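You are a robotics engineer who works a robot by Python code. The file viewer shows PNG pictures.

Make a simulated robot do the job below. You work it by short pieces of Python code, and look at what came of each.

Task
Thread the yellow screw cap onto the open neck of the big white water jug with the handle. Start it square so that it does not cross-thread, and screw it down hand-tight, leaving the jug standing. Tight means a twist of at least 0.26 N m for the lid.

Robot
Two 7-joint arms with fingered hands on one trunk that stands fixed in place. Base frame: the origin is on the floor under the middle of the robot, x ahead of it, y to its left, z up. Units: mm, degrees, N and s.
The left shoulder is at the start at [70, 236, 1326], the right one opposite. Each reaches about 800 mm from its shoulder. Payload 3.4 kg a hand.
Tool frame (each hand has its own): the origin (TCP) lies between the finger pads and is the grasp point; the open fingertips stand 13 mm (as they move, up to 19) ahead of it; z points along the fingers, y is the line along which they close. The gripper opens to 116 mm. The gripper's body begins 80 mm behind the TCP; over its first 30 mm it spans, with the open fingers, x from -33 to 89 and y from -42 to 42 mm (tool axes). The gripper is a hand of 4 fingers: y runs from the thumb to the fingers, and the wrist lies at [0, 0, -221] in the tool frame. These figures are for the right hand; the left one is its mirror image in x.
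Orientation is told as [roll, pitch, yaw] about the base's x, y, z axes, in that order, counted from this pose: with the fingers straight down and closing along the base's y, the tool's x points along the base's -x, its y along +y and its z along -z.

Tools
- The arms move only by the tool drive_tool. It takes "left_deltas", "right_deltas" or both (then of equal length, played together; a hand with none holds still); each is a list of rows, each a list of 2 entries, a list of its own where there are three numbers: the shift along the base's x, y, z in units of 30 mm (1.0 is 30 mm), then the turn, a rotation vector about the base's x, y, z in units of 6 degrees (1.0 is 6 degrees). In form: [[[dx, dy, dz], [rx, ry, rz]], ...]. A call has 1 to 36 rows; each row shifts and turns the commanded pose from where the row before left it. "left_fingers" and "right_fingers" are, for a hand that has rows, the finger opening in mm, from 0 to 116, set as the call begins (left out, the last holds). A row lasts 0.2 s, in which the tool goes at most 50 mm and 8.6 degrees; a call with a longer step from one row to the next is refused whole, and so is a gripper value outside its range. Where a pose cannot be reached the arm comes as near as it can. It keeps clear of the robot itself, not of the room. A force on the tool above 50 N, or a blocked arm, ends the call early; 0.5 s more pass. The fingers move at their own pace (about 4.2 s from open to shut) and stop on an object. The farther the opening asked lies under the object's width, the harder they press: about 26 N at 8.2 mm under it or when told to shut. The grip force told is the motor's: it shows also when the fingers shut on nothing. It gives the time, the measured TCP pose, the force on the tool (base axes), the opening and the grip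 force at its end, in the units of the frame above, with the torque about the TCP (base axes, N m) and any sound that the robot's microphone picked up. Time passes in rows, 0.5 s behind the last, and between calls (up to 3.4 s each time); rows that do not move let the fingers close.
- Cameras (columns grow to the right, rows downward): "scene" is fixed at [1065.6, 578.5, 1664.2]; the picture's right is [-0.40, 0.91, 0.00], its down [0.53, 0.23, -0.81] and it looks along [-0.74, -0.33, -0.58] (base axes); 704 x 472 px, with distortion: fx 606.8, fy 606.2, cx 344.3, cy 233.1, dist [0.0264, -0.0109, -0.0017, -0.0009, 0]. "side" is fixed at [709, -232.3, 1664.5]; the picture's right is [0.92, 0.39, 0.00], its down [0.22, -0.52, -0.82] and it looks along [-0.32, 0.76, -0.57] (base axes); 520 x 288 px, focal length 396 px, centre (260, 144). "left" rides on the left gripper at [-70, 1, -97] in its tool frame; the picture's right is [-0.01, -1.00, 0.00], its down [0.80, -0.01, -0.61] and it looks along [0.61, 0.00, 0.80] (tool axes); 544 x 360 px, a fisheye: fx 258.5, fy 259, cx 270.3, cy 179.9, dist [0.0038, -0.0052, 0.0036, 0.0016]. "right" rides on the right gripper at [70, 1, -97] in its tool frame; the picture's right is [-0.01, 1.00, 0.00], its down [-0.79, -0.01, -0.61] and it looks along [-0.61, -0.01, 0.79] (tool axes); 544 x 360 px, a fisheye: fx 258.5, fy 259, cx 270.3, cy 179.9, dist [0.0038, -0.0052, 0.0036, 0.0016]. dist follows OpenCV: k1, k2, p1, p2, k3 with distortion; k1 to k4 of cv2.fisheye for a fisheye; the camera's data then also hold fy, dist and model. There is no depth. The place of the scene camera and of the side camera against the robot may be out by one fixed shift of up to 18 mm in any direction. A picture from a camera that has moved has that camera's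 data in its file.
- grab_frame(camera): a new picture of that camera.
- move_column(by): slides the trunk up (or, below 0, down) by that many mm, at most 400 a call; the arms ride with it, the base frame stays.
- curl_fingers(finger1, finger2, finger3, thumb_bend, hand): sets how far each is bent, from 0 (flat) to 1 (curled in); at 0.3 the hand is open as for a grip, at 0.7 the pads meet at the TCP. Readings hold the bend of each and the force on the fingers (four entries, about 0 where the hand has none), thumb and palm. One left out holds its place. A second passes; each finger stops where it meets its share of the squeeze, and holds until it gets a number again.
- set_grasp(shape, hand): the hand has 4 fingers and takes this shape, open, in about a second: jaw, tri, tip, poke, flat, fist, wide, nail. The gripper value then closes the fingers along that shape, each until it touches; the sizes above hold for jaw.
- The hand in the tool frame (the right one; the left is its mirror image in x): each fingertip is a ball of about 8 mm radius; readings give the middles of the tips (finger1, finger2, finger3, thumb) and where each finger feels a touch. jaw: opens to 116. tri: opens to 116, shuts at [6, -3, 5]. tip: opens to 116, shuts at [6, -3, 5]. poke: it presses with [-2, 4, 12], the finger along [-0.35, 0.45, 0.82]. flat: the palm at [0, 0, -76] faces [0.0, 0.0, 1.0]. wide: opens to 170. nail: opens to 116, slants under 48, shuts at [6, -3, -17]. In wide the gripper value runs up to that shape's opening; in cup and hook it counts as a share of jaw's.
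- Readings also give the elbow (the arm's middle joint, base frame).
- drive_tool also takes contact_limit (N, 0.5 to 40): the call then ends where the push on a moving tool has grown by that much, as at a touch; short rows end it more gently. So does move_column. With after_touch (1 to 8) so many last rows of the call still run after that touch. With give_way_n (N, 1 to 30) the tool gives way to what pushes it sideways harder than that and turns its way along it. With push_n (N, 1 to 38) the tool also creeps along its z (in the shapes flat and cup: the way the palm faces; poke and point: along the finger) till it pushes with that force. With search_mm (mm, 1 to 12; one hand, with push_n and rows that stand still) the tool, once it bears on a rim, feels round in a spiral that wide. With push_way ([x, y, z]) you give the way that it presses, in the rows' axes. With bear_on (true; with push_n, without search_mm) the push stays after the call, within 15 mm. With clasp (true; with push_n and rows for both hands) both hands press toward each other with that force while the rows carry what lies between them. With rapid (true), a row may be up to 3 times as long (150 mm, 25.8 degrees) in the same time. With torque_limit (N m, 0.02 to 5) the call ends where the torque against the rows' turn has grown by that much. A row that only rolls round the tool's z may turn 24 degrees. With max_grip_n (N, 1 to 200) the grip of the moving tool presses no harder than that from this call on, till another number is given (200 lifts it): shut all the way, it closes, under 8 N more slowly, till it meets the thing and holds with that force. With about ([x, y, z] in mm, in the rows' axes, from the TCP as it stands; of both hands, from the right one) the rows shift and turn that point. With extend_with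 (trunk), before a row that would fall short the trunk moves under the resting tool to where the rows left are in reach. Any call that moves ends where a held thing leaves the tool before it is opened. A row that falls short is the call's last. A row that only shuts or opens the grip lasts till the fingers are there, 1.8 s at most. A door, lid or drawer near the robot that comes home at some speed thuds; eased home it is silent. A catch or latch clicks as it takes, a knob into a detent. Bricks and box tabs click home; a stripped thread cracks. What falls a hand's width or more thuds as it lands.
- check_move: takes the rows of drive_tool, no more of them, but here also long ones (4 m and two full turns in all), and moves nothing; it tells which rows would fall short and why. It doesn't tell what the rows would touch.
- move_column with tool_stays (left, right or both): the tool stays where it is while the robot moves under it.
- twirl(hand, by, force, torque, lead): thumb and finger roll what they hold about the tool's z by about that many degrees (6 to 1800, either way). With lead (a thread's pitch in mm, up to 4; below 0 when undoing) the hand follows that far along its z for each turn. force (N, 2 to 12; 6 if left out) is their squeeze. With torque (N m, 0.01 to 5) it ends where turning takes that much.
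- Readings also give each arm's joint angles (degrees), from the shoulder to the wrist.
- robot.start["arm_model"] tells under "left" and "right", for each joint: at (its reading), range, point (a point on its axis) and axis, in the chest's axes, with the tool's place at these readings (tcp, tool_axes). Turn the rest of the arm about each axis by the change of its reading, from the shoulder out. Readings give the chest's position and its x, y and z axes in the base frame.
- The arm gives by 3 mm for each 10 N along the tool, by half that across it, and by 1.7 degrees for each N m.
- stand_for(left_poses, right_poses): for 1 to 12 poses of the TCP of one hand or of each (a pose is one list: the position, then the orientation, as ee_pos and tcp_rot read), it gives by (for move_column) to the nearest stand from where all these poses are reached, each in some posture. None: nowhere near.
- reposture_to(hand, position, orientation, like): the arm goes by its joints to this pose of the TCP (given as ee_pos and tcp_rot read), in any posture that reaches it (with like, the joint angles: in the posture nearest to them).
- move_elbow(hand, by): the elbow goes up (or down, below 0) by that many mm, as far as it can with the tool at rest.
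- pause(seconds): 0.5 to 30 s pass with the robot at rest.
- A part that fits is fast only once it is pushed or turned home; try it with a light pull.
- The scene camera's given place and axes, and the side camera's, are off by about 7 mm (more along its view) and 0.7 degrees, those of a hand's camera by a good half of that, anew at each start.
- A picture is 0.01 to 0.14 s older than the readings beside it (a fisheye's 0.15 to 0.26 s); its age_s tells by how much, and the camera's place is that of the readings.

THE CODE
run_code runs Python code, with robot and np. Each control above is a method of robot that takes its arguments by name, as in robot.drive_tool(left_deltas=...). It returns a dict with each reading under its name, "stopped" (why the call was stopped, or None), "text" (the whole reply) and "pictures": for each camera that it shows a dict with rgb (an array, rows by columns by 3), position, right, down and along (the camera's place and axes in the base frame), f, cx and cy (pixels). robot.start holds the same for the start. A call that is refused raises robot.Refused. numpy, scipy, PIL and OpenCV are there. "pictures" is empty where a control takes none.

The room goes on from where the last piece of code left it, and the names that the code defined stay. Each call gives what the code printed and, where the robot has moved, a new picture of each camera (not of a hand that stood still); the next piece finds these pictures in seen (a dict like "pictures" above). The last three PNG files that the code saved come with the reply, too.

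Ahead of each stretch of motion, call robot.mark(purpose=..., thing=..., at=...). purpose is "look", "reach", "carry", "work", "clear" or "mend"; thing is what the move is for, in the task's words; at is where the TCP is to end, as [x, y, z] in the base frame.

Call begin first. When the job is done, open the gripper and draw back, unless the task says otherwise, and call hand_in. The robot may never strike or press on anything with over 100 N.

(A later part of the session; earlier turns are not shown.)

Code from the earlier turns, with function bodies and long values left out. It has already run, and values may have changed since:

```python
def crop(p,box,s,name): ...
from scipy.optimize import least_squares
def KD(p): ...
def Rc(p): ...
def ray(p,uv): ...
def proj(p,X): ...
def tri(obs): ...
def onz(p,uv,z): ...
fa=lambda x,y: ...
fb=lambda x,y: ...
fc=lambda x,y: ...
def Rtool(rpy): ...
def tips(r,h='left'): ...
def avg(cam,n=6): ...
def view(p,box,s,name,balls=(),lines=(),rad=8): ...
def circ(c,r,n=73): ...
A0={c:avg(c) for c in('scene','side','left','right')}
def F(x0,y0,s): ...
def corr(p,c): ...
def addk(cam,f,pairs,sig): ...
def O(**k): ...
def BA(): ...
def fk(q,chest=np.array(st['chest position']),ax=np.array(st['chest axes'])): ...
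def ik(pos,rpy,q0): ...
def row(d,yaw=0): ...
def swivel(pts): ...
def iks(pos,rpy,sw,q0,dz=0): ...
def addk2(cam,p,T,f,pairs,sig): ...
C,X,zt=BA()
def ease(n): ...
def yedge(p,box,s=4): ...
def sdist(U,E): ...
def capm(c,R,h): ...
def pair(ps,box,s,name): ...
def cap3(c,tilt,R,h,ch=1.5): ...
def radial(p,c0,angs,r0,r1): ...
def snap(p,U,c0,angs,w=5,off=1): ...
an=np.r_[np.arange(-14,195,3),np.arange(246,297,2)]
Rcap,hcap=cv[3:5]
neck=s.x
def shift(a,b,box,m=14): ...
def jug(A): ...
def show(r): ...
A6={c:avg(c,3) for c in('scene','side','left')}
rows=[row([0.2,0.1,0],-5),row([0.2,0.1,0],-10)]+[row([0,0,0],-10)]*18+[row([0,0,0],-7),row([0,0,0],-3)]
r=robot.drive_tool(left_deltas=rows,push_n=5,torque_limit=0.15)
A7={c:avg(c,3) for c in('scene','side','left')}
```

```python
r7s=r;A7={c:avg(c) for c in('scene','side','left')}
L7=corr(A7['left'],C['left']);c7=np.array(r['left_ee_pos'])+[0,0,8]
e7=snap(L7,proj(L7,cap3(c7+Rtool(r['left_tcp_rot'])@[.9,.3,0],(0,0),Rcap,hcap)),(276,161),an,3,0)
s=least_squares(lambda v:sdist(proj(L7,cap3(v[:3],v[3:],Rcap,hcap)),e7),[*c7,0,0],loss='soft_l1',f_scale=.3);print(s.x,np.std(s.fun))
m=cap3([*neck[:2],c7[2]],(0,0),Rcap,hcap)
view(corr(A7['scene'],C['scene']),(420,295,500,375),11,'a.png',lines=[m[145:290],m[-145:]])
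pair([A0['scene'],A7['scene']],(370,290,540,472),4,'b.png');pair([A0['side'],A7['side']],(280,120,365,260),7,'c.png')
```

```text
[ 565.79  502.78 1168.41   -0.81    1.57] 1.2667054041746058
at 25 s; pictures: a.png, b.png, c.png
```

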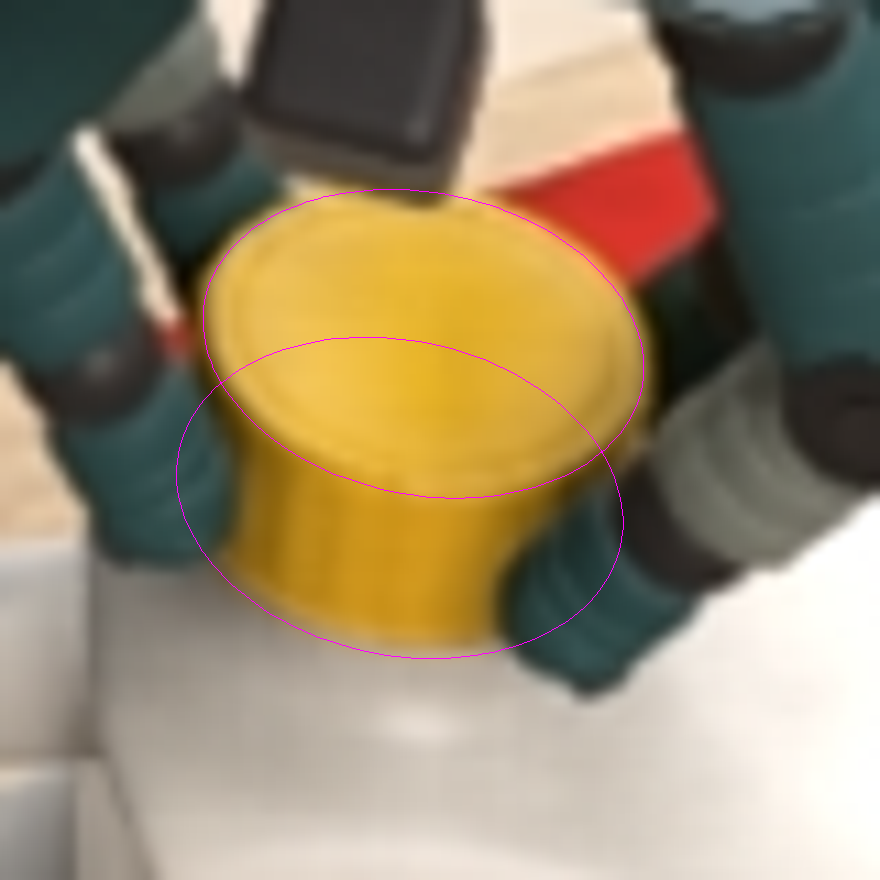

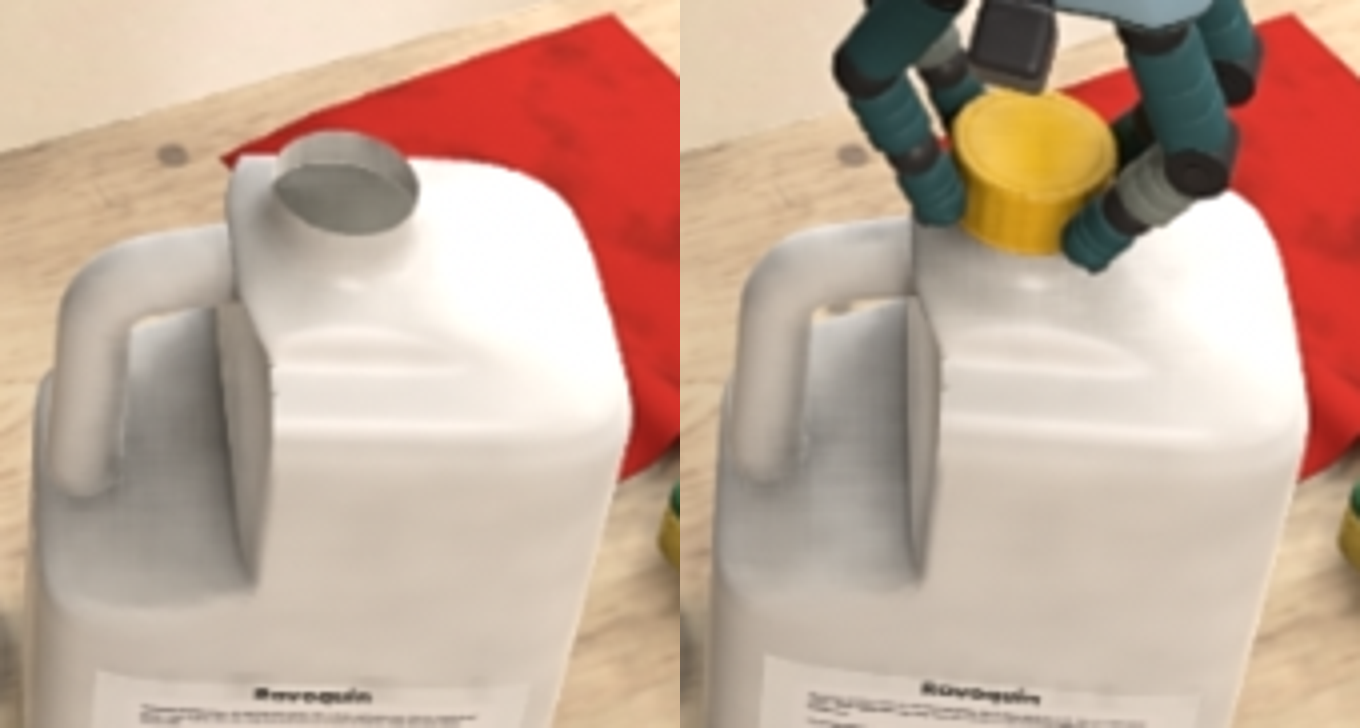

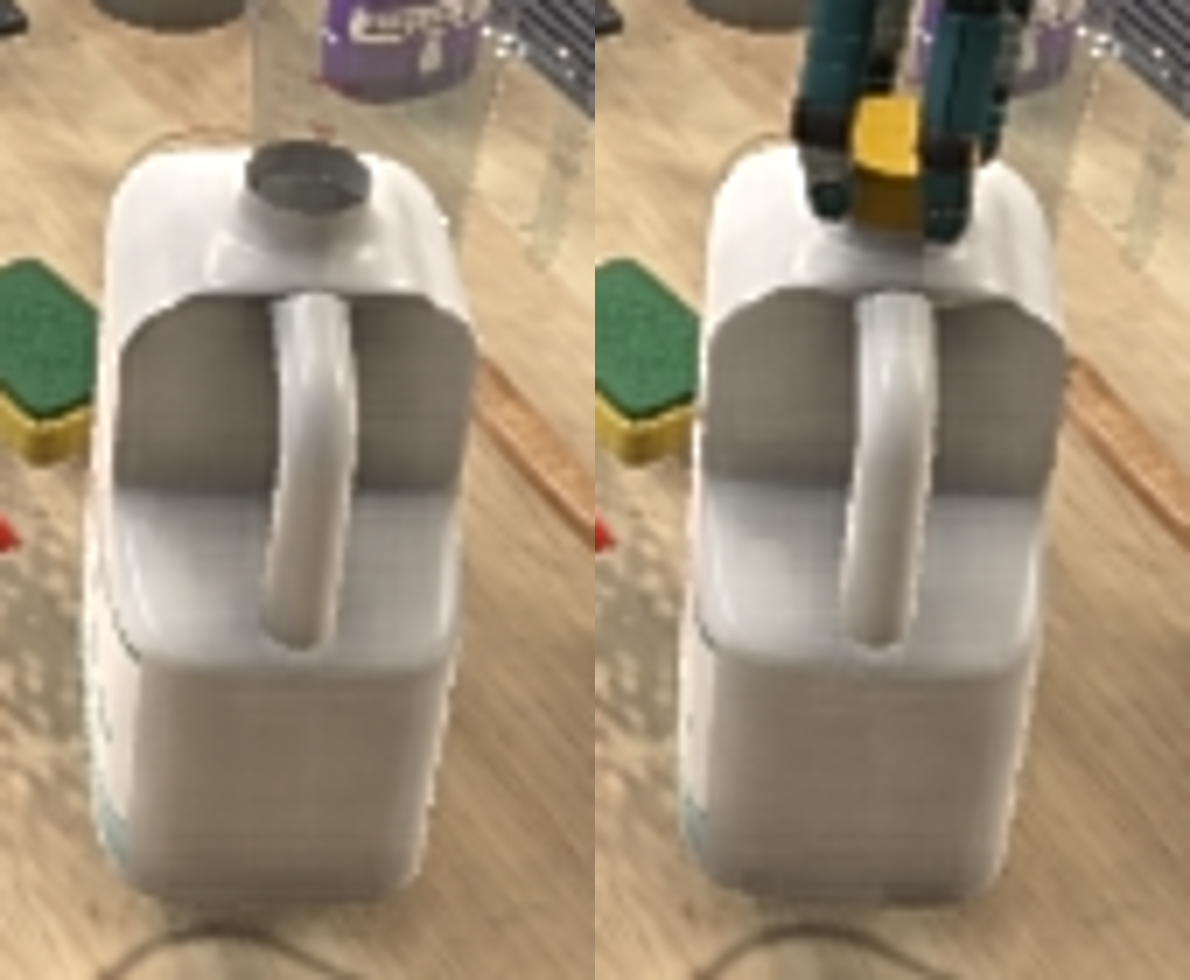

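```python
robot.mark(purpose='work',thing='yellow screw cap',at=[566.2,502.4,1161])
rows=[row([0,0,0],-0.5)]*2+[row([0,0,0],-1)]*4+[row([0,0,0])]*2
r=robot.drive_tool(left_deltas=rows,push_n=18,torque_limit=0.6,left_fingers=0,max_grip_n=24);show(r)
A8={c:avg(c,3) for c in('scene','side','left')};jug(A8)
```

```text
stopped None t 27.2
  left_ee_pos: [565.5, 502.3, 1162.0]
  left_tcp_rot: [0.1, -0.1, -0.8]
  left_contact_force: [-1.0, 2.9, 17.9]
  left_mean force: [-0.25, 3.06, 17.42]
  left_wrist_torque: [0.07, 0.04, 0.24]
  left_opening: 30.6
  left_finger_force: 23.2
  left_finger forces: [25.7, 30.4, 21.9, 0.0, 25.3, 0.0]
  left_fingertips: [[-19.0, 20.5, 4.3], [19.4, 22.2, 2.6], [19.2, -20.5, 3.0], [-19.8, -19.7, 2.6]]
  left_touch: [[-14.8, 17.6, 4.1], [16.5, 18.3, 2.9], [14.9, -17.8, 2.8], [-16.0, -16.8, 2.5]]
  left_joint angles: [96.8, 48.5, -91.2, 38.9, -90.3, 95.7, -100.5]
  left joints allow a turn about the tool's z of: [70.0, -270.0]
  chest position: [0.5, 0.8, 1328.9]
label (-2.5, -0.875, 0.83) handle (0.25, -3.875, 0.85) side (-2.0, -0.5, 0.94) foot (-1.625, -0.625, 0.96)
at 27 s; pictures: scene, left, side
```

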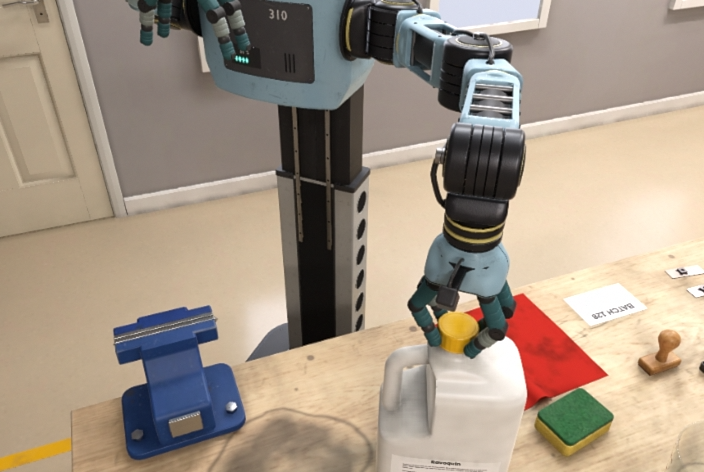

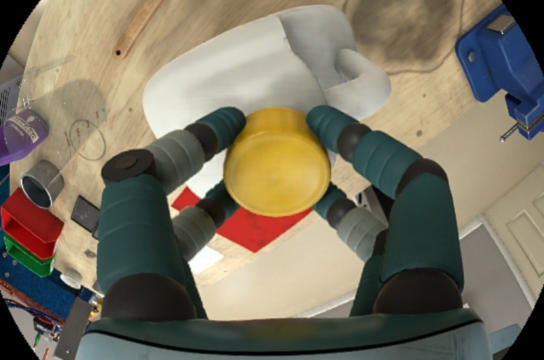

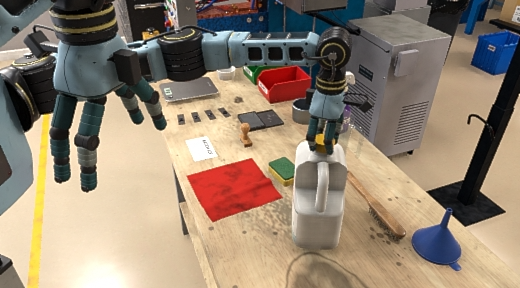

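```python
rows=[row([0,0,0],-1)]*12
r=robot.drive_tool(left_deltas=rows,push_n=18,torque_limit=0.22);show(r)
A9={c:avg(c,3) for c in('scene','side','left')};jug(A9)
```

```text
stopped stopped in row 9 (left hand): the torque grew by the amount asked; the commanded pose is now the measured one t 31.8
  left_ee_pos: [566.8, 503.4, 1160.9]
  left_tcp_rot: [0.1, 0.2, -8.3]
  left_contact_force: [-3.1, -1.4, 3.6]
  left_wrist_torque: [0.06, 0.05, 0.12]
  left_opening: 30.6
  left_finger_force: 23.6
  left_finger forces: [23.5, 28.0, 22.5, 0.0, 24.5, 0.1]
  left_fingertips: [[-19.0, 20.5, 4.3], [19.4, 22.2, 2.6], [18.9, -21.7, 4.3], [-19.8, -19.7, 2.6]]
  left_touch: [[-15.2, 17.8, 4.1], [15.7, 17.6, 2.6], [14.9, -18.5, 4.0], [-16.5, -17.1, 3.4]]
  left_joint angles: [96.9, 48.2, -91.1, 38.4, -90.5, 96.1, -108.2]
  left joints allow a turn about the tool's z of: [60.0, -280.0]
  chest position: [2.6, 1.9, 1327.5]
  stopped in row 9 (left hand): the torque grew by the amount asked; the commanded pose is now the measured one
label (-3.625, -0.375, 0.74) handle (0.25, -4.125, 0.81) side (-2.375, -0.625, 0.94) foot (-2.0, -0.875, 0.94)
at 32 s; pictures: scene, left, side
```

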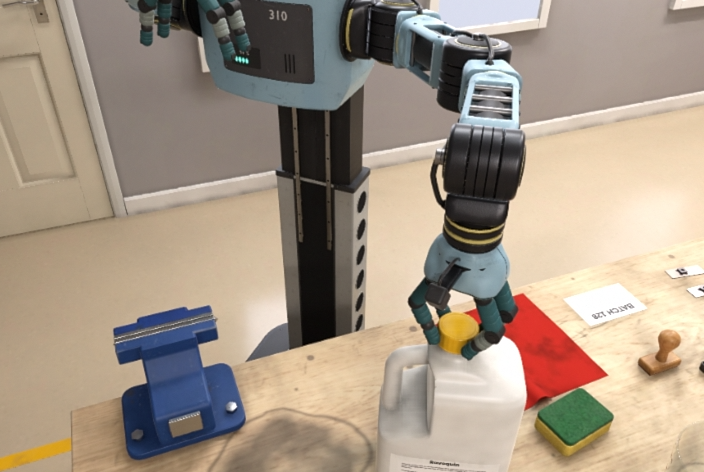

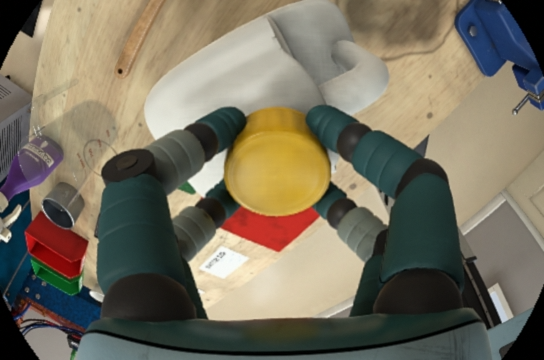

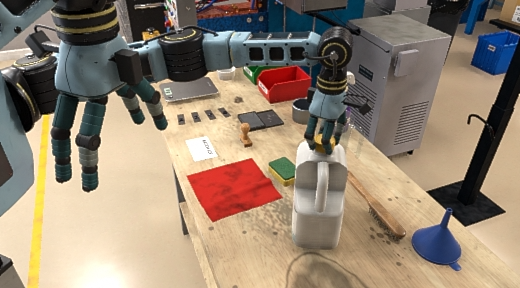

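```python
rows=[row([-0.4,-0.4,0])]+[row([0,0,0],-0.5)]*2+[row([0,0,0],-1)]*3+[row([0,0,0])]*2
r=robot.drive_tool(left_deltas=rows,push_n=18,torque_limit=0.5);show(r)
A10={c:avg(c,3) for c in('scene','side','left')};jug(A10)
```

```text
stopped None t 34.3
  left_ee_pos: [566.0, 502.8, 1161.3]
  left_tcp_rot: [0.3, -0.2, -11.5]
  left_contact_force: [1.7, 3.2, 19.4]
  left_mean force: [2.22, 3.94, 17.68]
  left_wrist_torque: [0.1, 0.04, 0.46]
  left_opening: 30.6
  left_finger_force: 23.9
  left_finger forces: [22.0, 29.8, 18.4, 0.0, 27.1, 0.1]
  left_fingertips: [[-19.0, 20.5, 4.3], [19.4, 22.2, 2.6], [19.1, -20.6, 3.4], [-19.7, -18.6, 2.9]]
  left_touch: [[-14.9, 18.3, 4.6], [16.4, 19.0, 3.5], [15.8, -19.2, 4.1], [-16.8, -17.2, 2.9]]
  left_joint angles: [96.7, 48.8, -90.9, 39.6, -90.6, 95.6, -110.9]
  left joints allow a turn about the tool's z of: [60.0, -280.0]
  chest position: [1.2, 1.5, 1328.0]
label (-4.25, -0.625, 0.68) handle (0.0, -4.625, 0.8) side (-2.75, -0.625, 0.94) foot (-2.0, -0.875, 0.94)
at 34 s; pictures: scene, left, side
```

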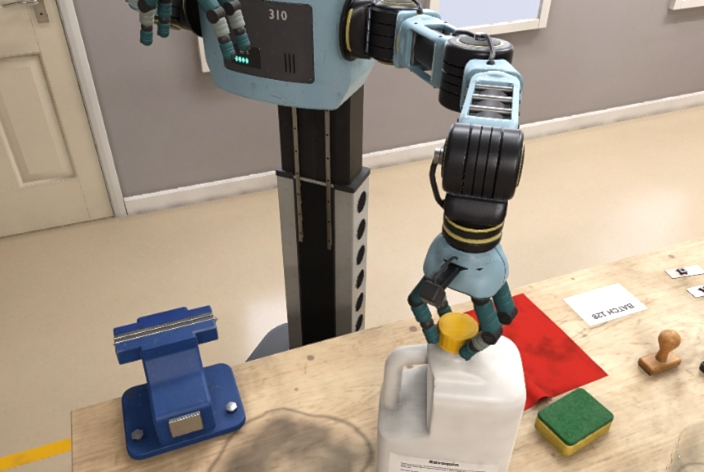

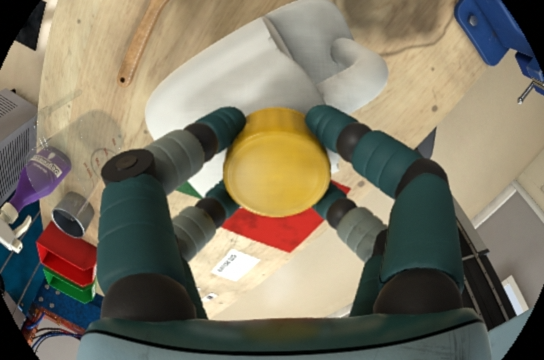

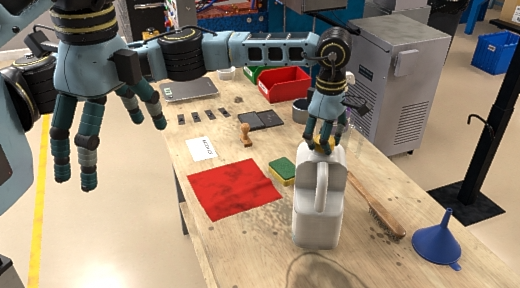

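```python
robot.mark(purpose='work',thing='yellow screw cap',at=[566.2,502.8,1162])
r=robot.drive_tool(left_deltas=[row([0,0,1.7],0.5)]*3);show(r)
fz=r['left_contact_force'][2]
if fz>-2.5:
    dz=float(np.clip((fz+4)*0.33,0.8,3.5))
    r=robot.drive_tool(left_deltas=[row([0,0,dz/2])]*2+[row([0,0,0])]*2);show(r)
```

```text
stopped None t 35.2
  left_ee_pos: [566.9, 504.5, 1160.6]
  left_tcp_rot: [0.2, 0.2, -10.8]
  left_contact_force: [-0.8, 0.6, 6.8]
  left_wrist_torque: [0.12, -0.02, 0.25]
  left_opening: 30.6
  left_finger_force: 24.0
  left_finger forces: [22.8, 28.4, 20.3, 0.0, 25.0, 0.0]
  left_fingertips: [[-19.0, 20.5, 4.3], [19.4, 22.2, 2.6], [19.3, -22.8, 4.1], [-19.7, -18.6, 2.9]]
  left_touch: [[-14.6, 18.1, 3.4], [16.6, 18.2, 2.8], [14.8, -17.6, 3.8], [-15.1, -17.2, 2.4]]
  left_joint angles: [96.9, 48.6, -91.0, 39.2, -90.7, 96.2, -110.3]
  left joints allow a turn about the tool's z of: [60.0, -280.0]
  chest position: [3.0, 1.2, 1329.0]
stopped None t 36.0
  left_ee_pos: [567.4, 505.0, 1161.0]
  left_tcp_rot: [0.1, 0.3, -11.0]
  left_contact_force: [-1.0, 0.0, -3.6]
  left_mean force: [-1.39, -0.42, -1.44]
  left_wrist_torque: [0.11, -0.01, 0.13]
  left_opening: 30.6
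  left_finger_force: 23.9
  left_finger forces: [23.4, 26.8, 21.5, 0.0, 23.7, 0.1]
  left_fingertips: [[-19.0, 20.5, 4.3], [19.4, 22.6, 4.4], [19.3, -22.8, 4.1], [-19.7, -18.6, 2.9]]
  left_touch: [[-15.9, 18.3, 3.1], [15.6, 18.4, 3.1], [14.9, -18.0, 4.3], [-16.4, -17.7, 3.3]]
  left_joint angles: [97.0, 48.6, -90.9, 39.4, -90.7, 96.4, -110.3]
  left joints allow a turn about the tool's z of: [60.0, -280.0]
  chest position: [3.4, 3.1, 1328.9]
at 36 s; pictures: scene, side
```

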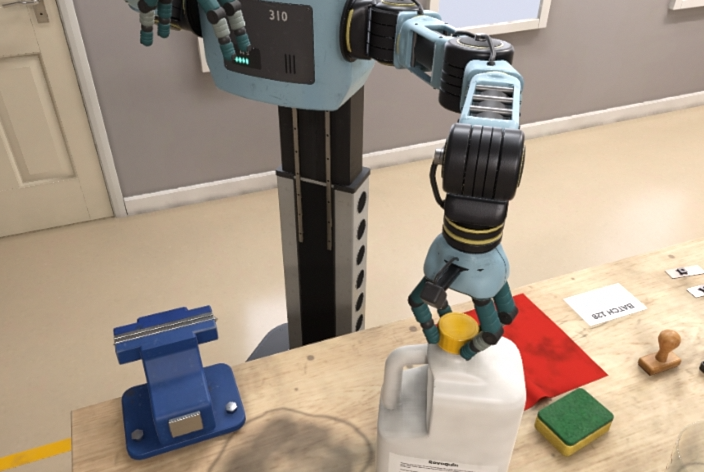

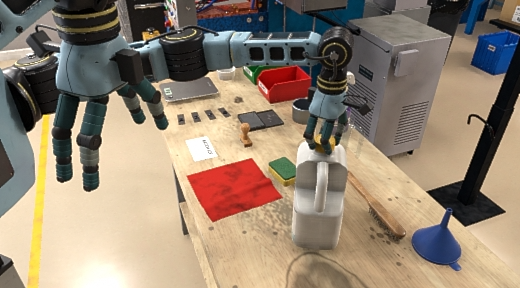

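```python
P0=np.array(r['left_ee_pos']);P1=P0+[-5,0,95];P2=np.array([470,460,1265.])
u=np.r_[0,np.cumsum(ease(10))][:,None];W=(1-u)**2*P0+2*u*(1-u)*P1+u*u*P2
rows=[row(a) for a in np.diff(W,axis=0)]
ck=robot.check_move(left_deltas=rows)['text'];print(ck);assert 'every row' in ck
robot.mark(purpose='clear',thing='yellow screw cap',at=P2.tolist())
r=robot.drive_tool(left_deltas=[row([0,0,0])],left_fingers=62);print(r['left_opening'],r['left_finger forces'],r['stopped'])
assert r['left_opening']>52
r=robot.drive_tool(left_deltas=rows,left_fingers=100);show(r)
AF={c:avg(c) for c in('scene','side','left')};jug(AF)
SF=corr(AF['scene'],C['scene']);DF=corr(AF['side'],C['side']);c0=np.array([567,503.5,1169.]);m=cap3(c0,(0,0),Rcap,hcap)
EE=[(p,snap(p,proj(p,m),proj(p,c0-[0,0,11])[0],np.arange(0,360,8),3,0)) for p in(SF,DF)]
s=least_squares(lambda v:np.concatenate([sdist(proj(p,cap3(v[:3],v[3:5],v[5],v[6])),e) for p,e in EE]),[*c0,0,0,Rcap,hcap],loss='soft_l1',f_scale=.3);print(s.x,np.std(s.fun))
pair([A0['scene'],AF['scene']],(370,290,540,472),4,'b.png');pair([A0['side'],AF['side']],(280,120,365,260),7,'c.png')
pair([A0['right'],avg('right')],(400,80,520,200),6,'a.png')
```

```text
every row is in reach
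left fingertips at the last pose, as now bent (base frame): [[493.0, 474.0, 1262.0], [456.0, 483.0, 1262.0], [447.0, 440.0, 1262.0], [486.0, 435.0, 1263.0]]
61.5 [0.1, 0.1, 0.0, 0.0, 0.1, 0.0] None
stopped None t 39.8
  left_ee_pos: [469.2, 457.0, 1266.4]
  left_tcp_rot: [0.0, 0.3, -11.2]
  left_contact_force: [-1.0, 1.0, -0.5]
  left_wrist_torque: [0.0, -0.01, -0.02]
  left_opening: 98.7
  left_finger_force: 0.1
  left_finger forces: [0.1, 0.0, 0.0, 0.0, 0.1, 0.0]
  left_fingertips: [[-19.0, 57.9, 5.0], [18.8, 57.8, 4.1], [19.5, -58.3, 6.1], [-17.1, -58.3, 3.7]]
  left_joint angles: [109.0, 69.1, -85.9, 79.7, -87.3, 112.8, -89.9]
  left joints allow a turn about the tool's z of: [80.0, -260.0]
  chest position: [3.2, 2.8, 1329.0]
label (-5.0, -0.25, 0.63) handle (14.0, -13.75, 0.64) side (-2.75, -1.125, 0.9) foot (-2.125, -0.875, 0.95)
[ 566.37  502.73 1170.39   -0.44   -0.95   23.23   22.18] 0.31116284295869734
at 40 s; pictures: scene, left, side, b.png, c.png, a.png
```

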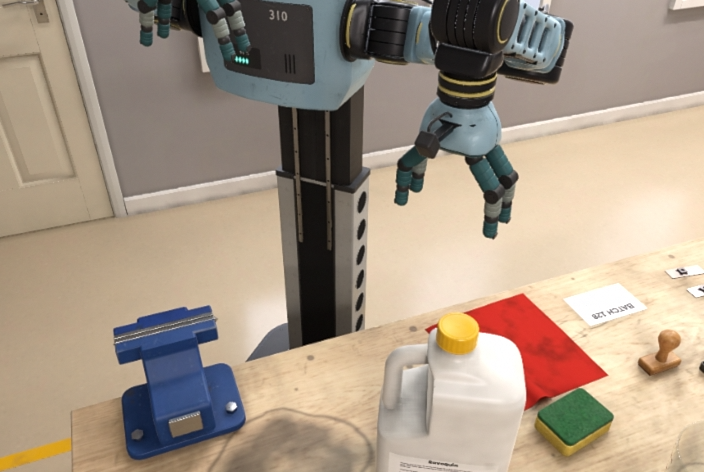

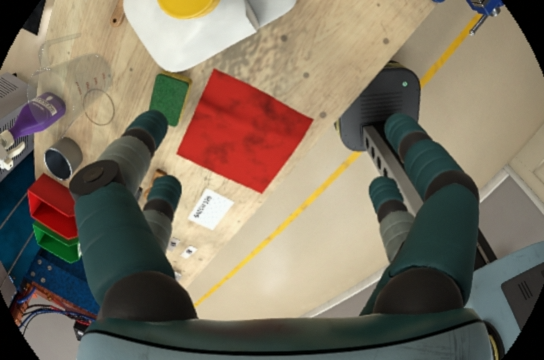

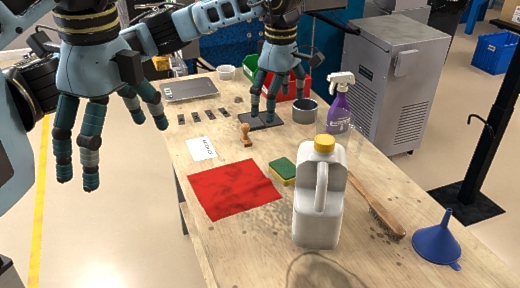

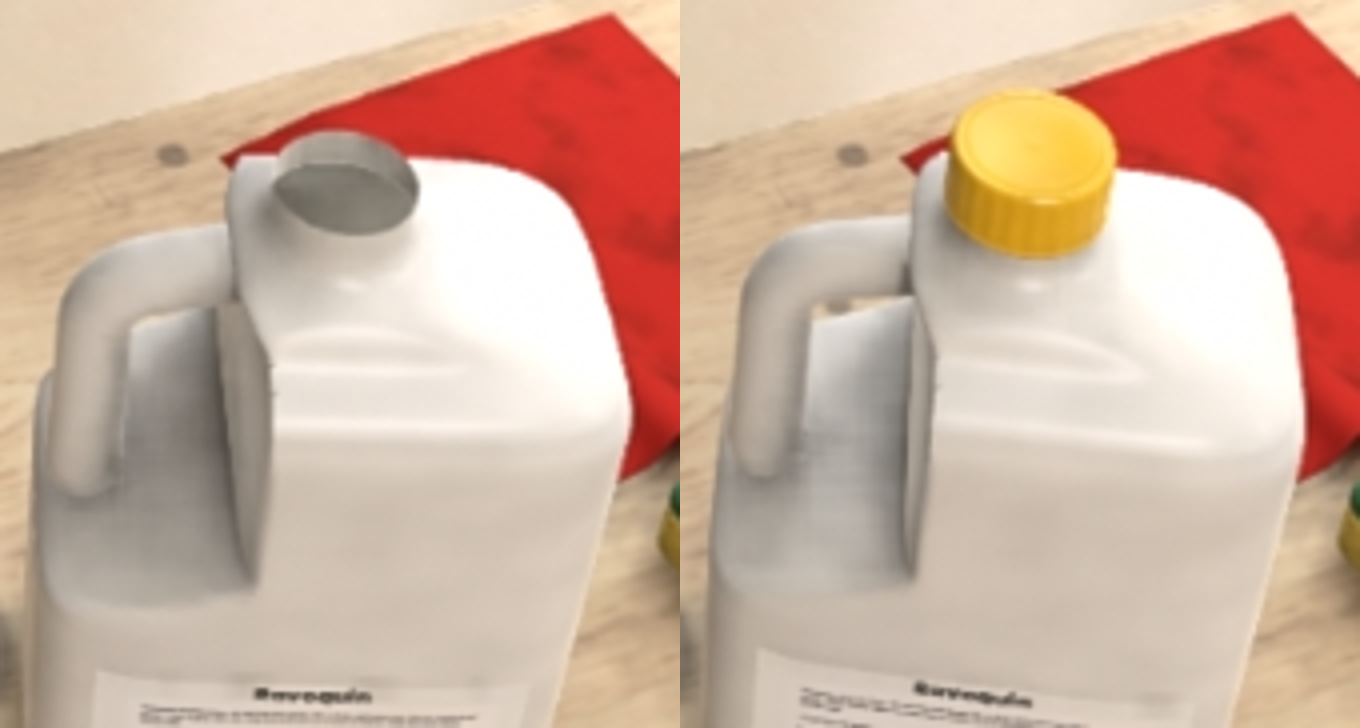

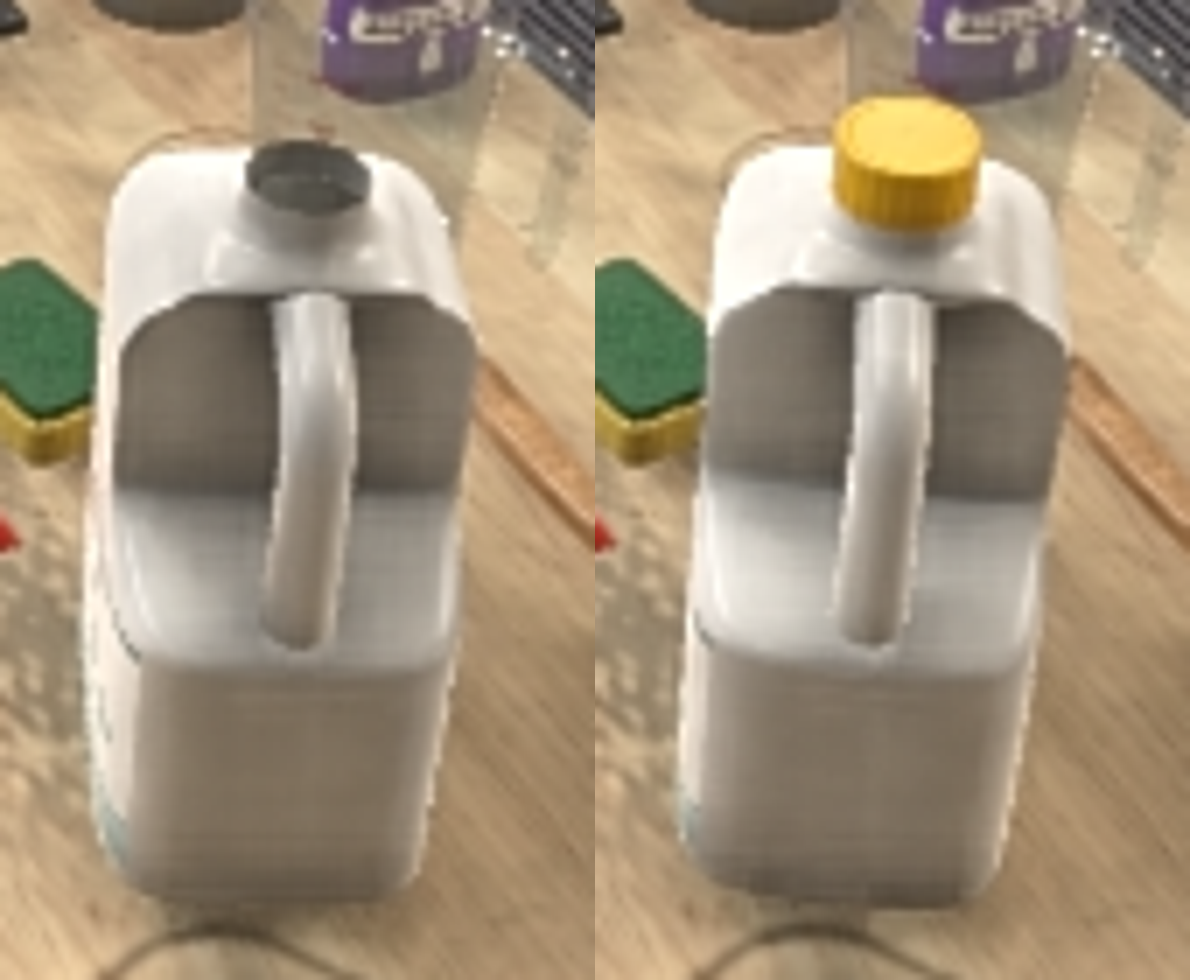

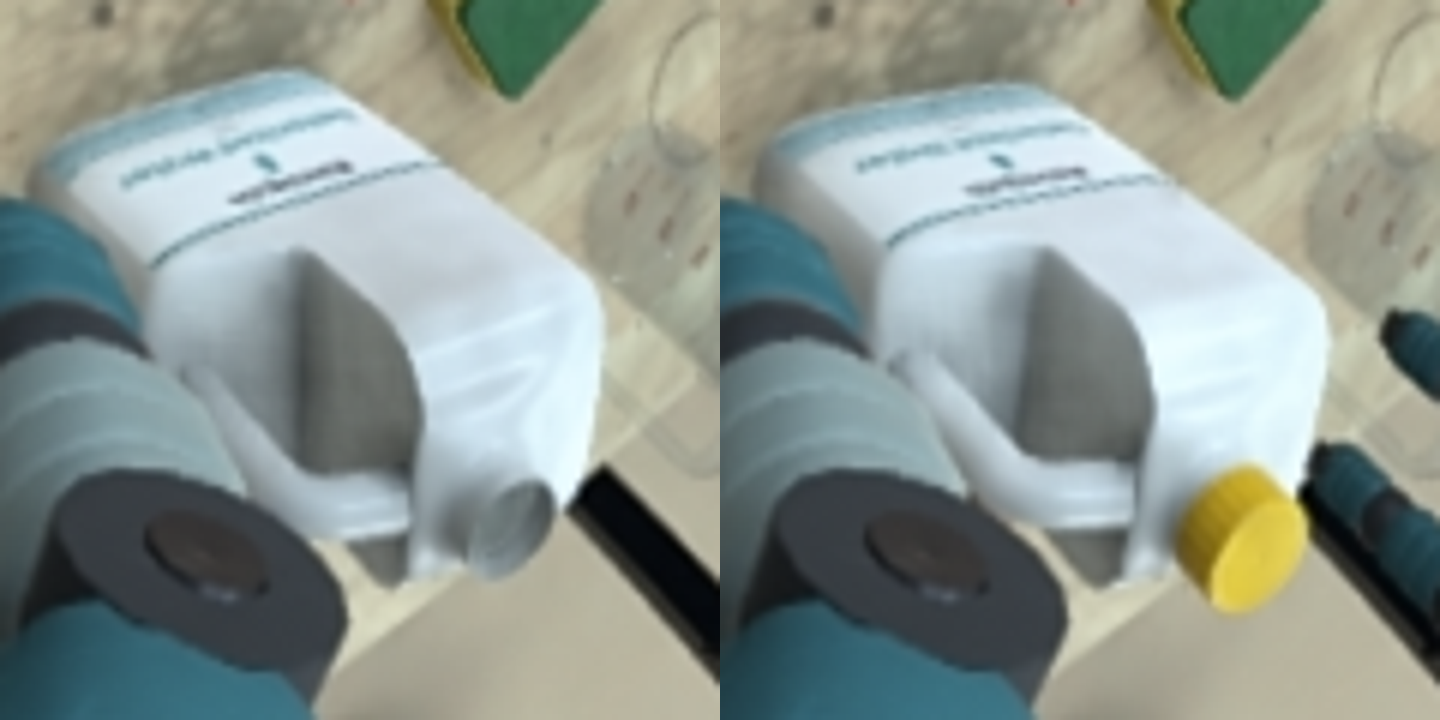

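Request:
hand_in()

```text
Handed in.
```

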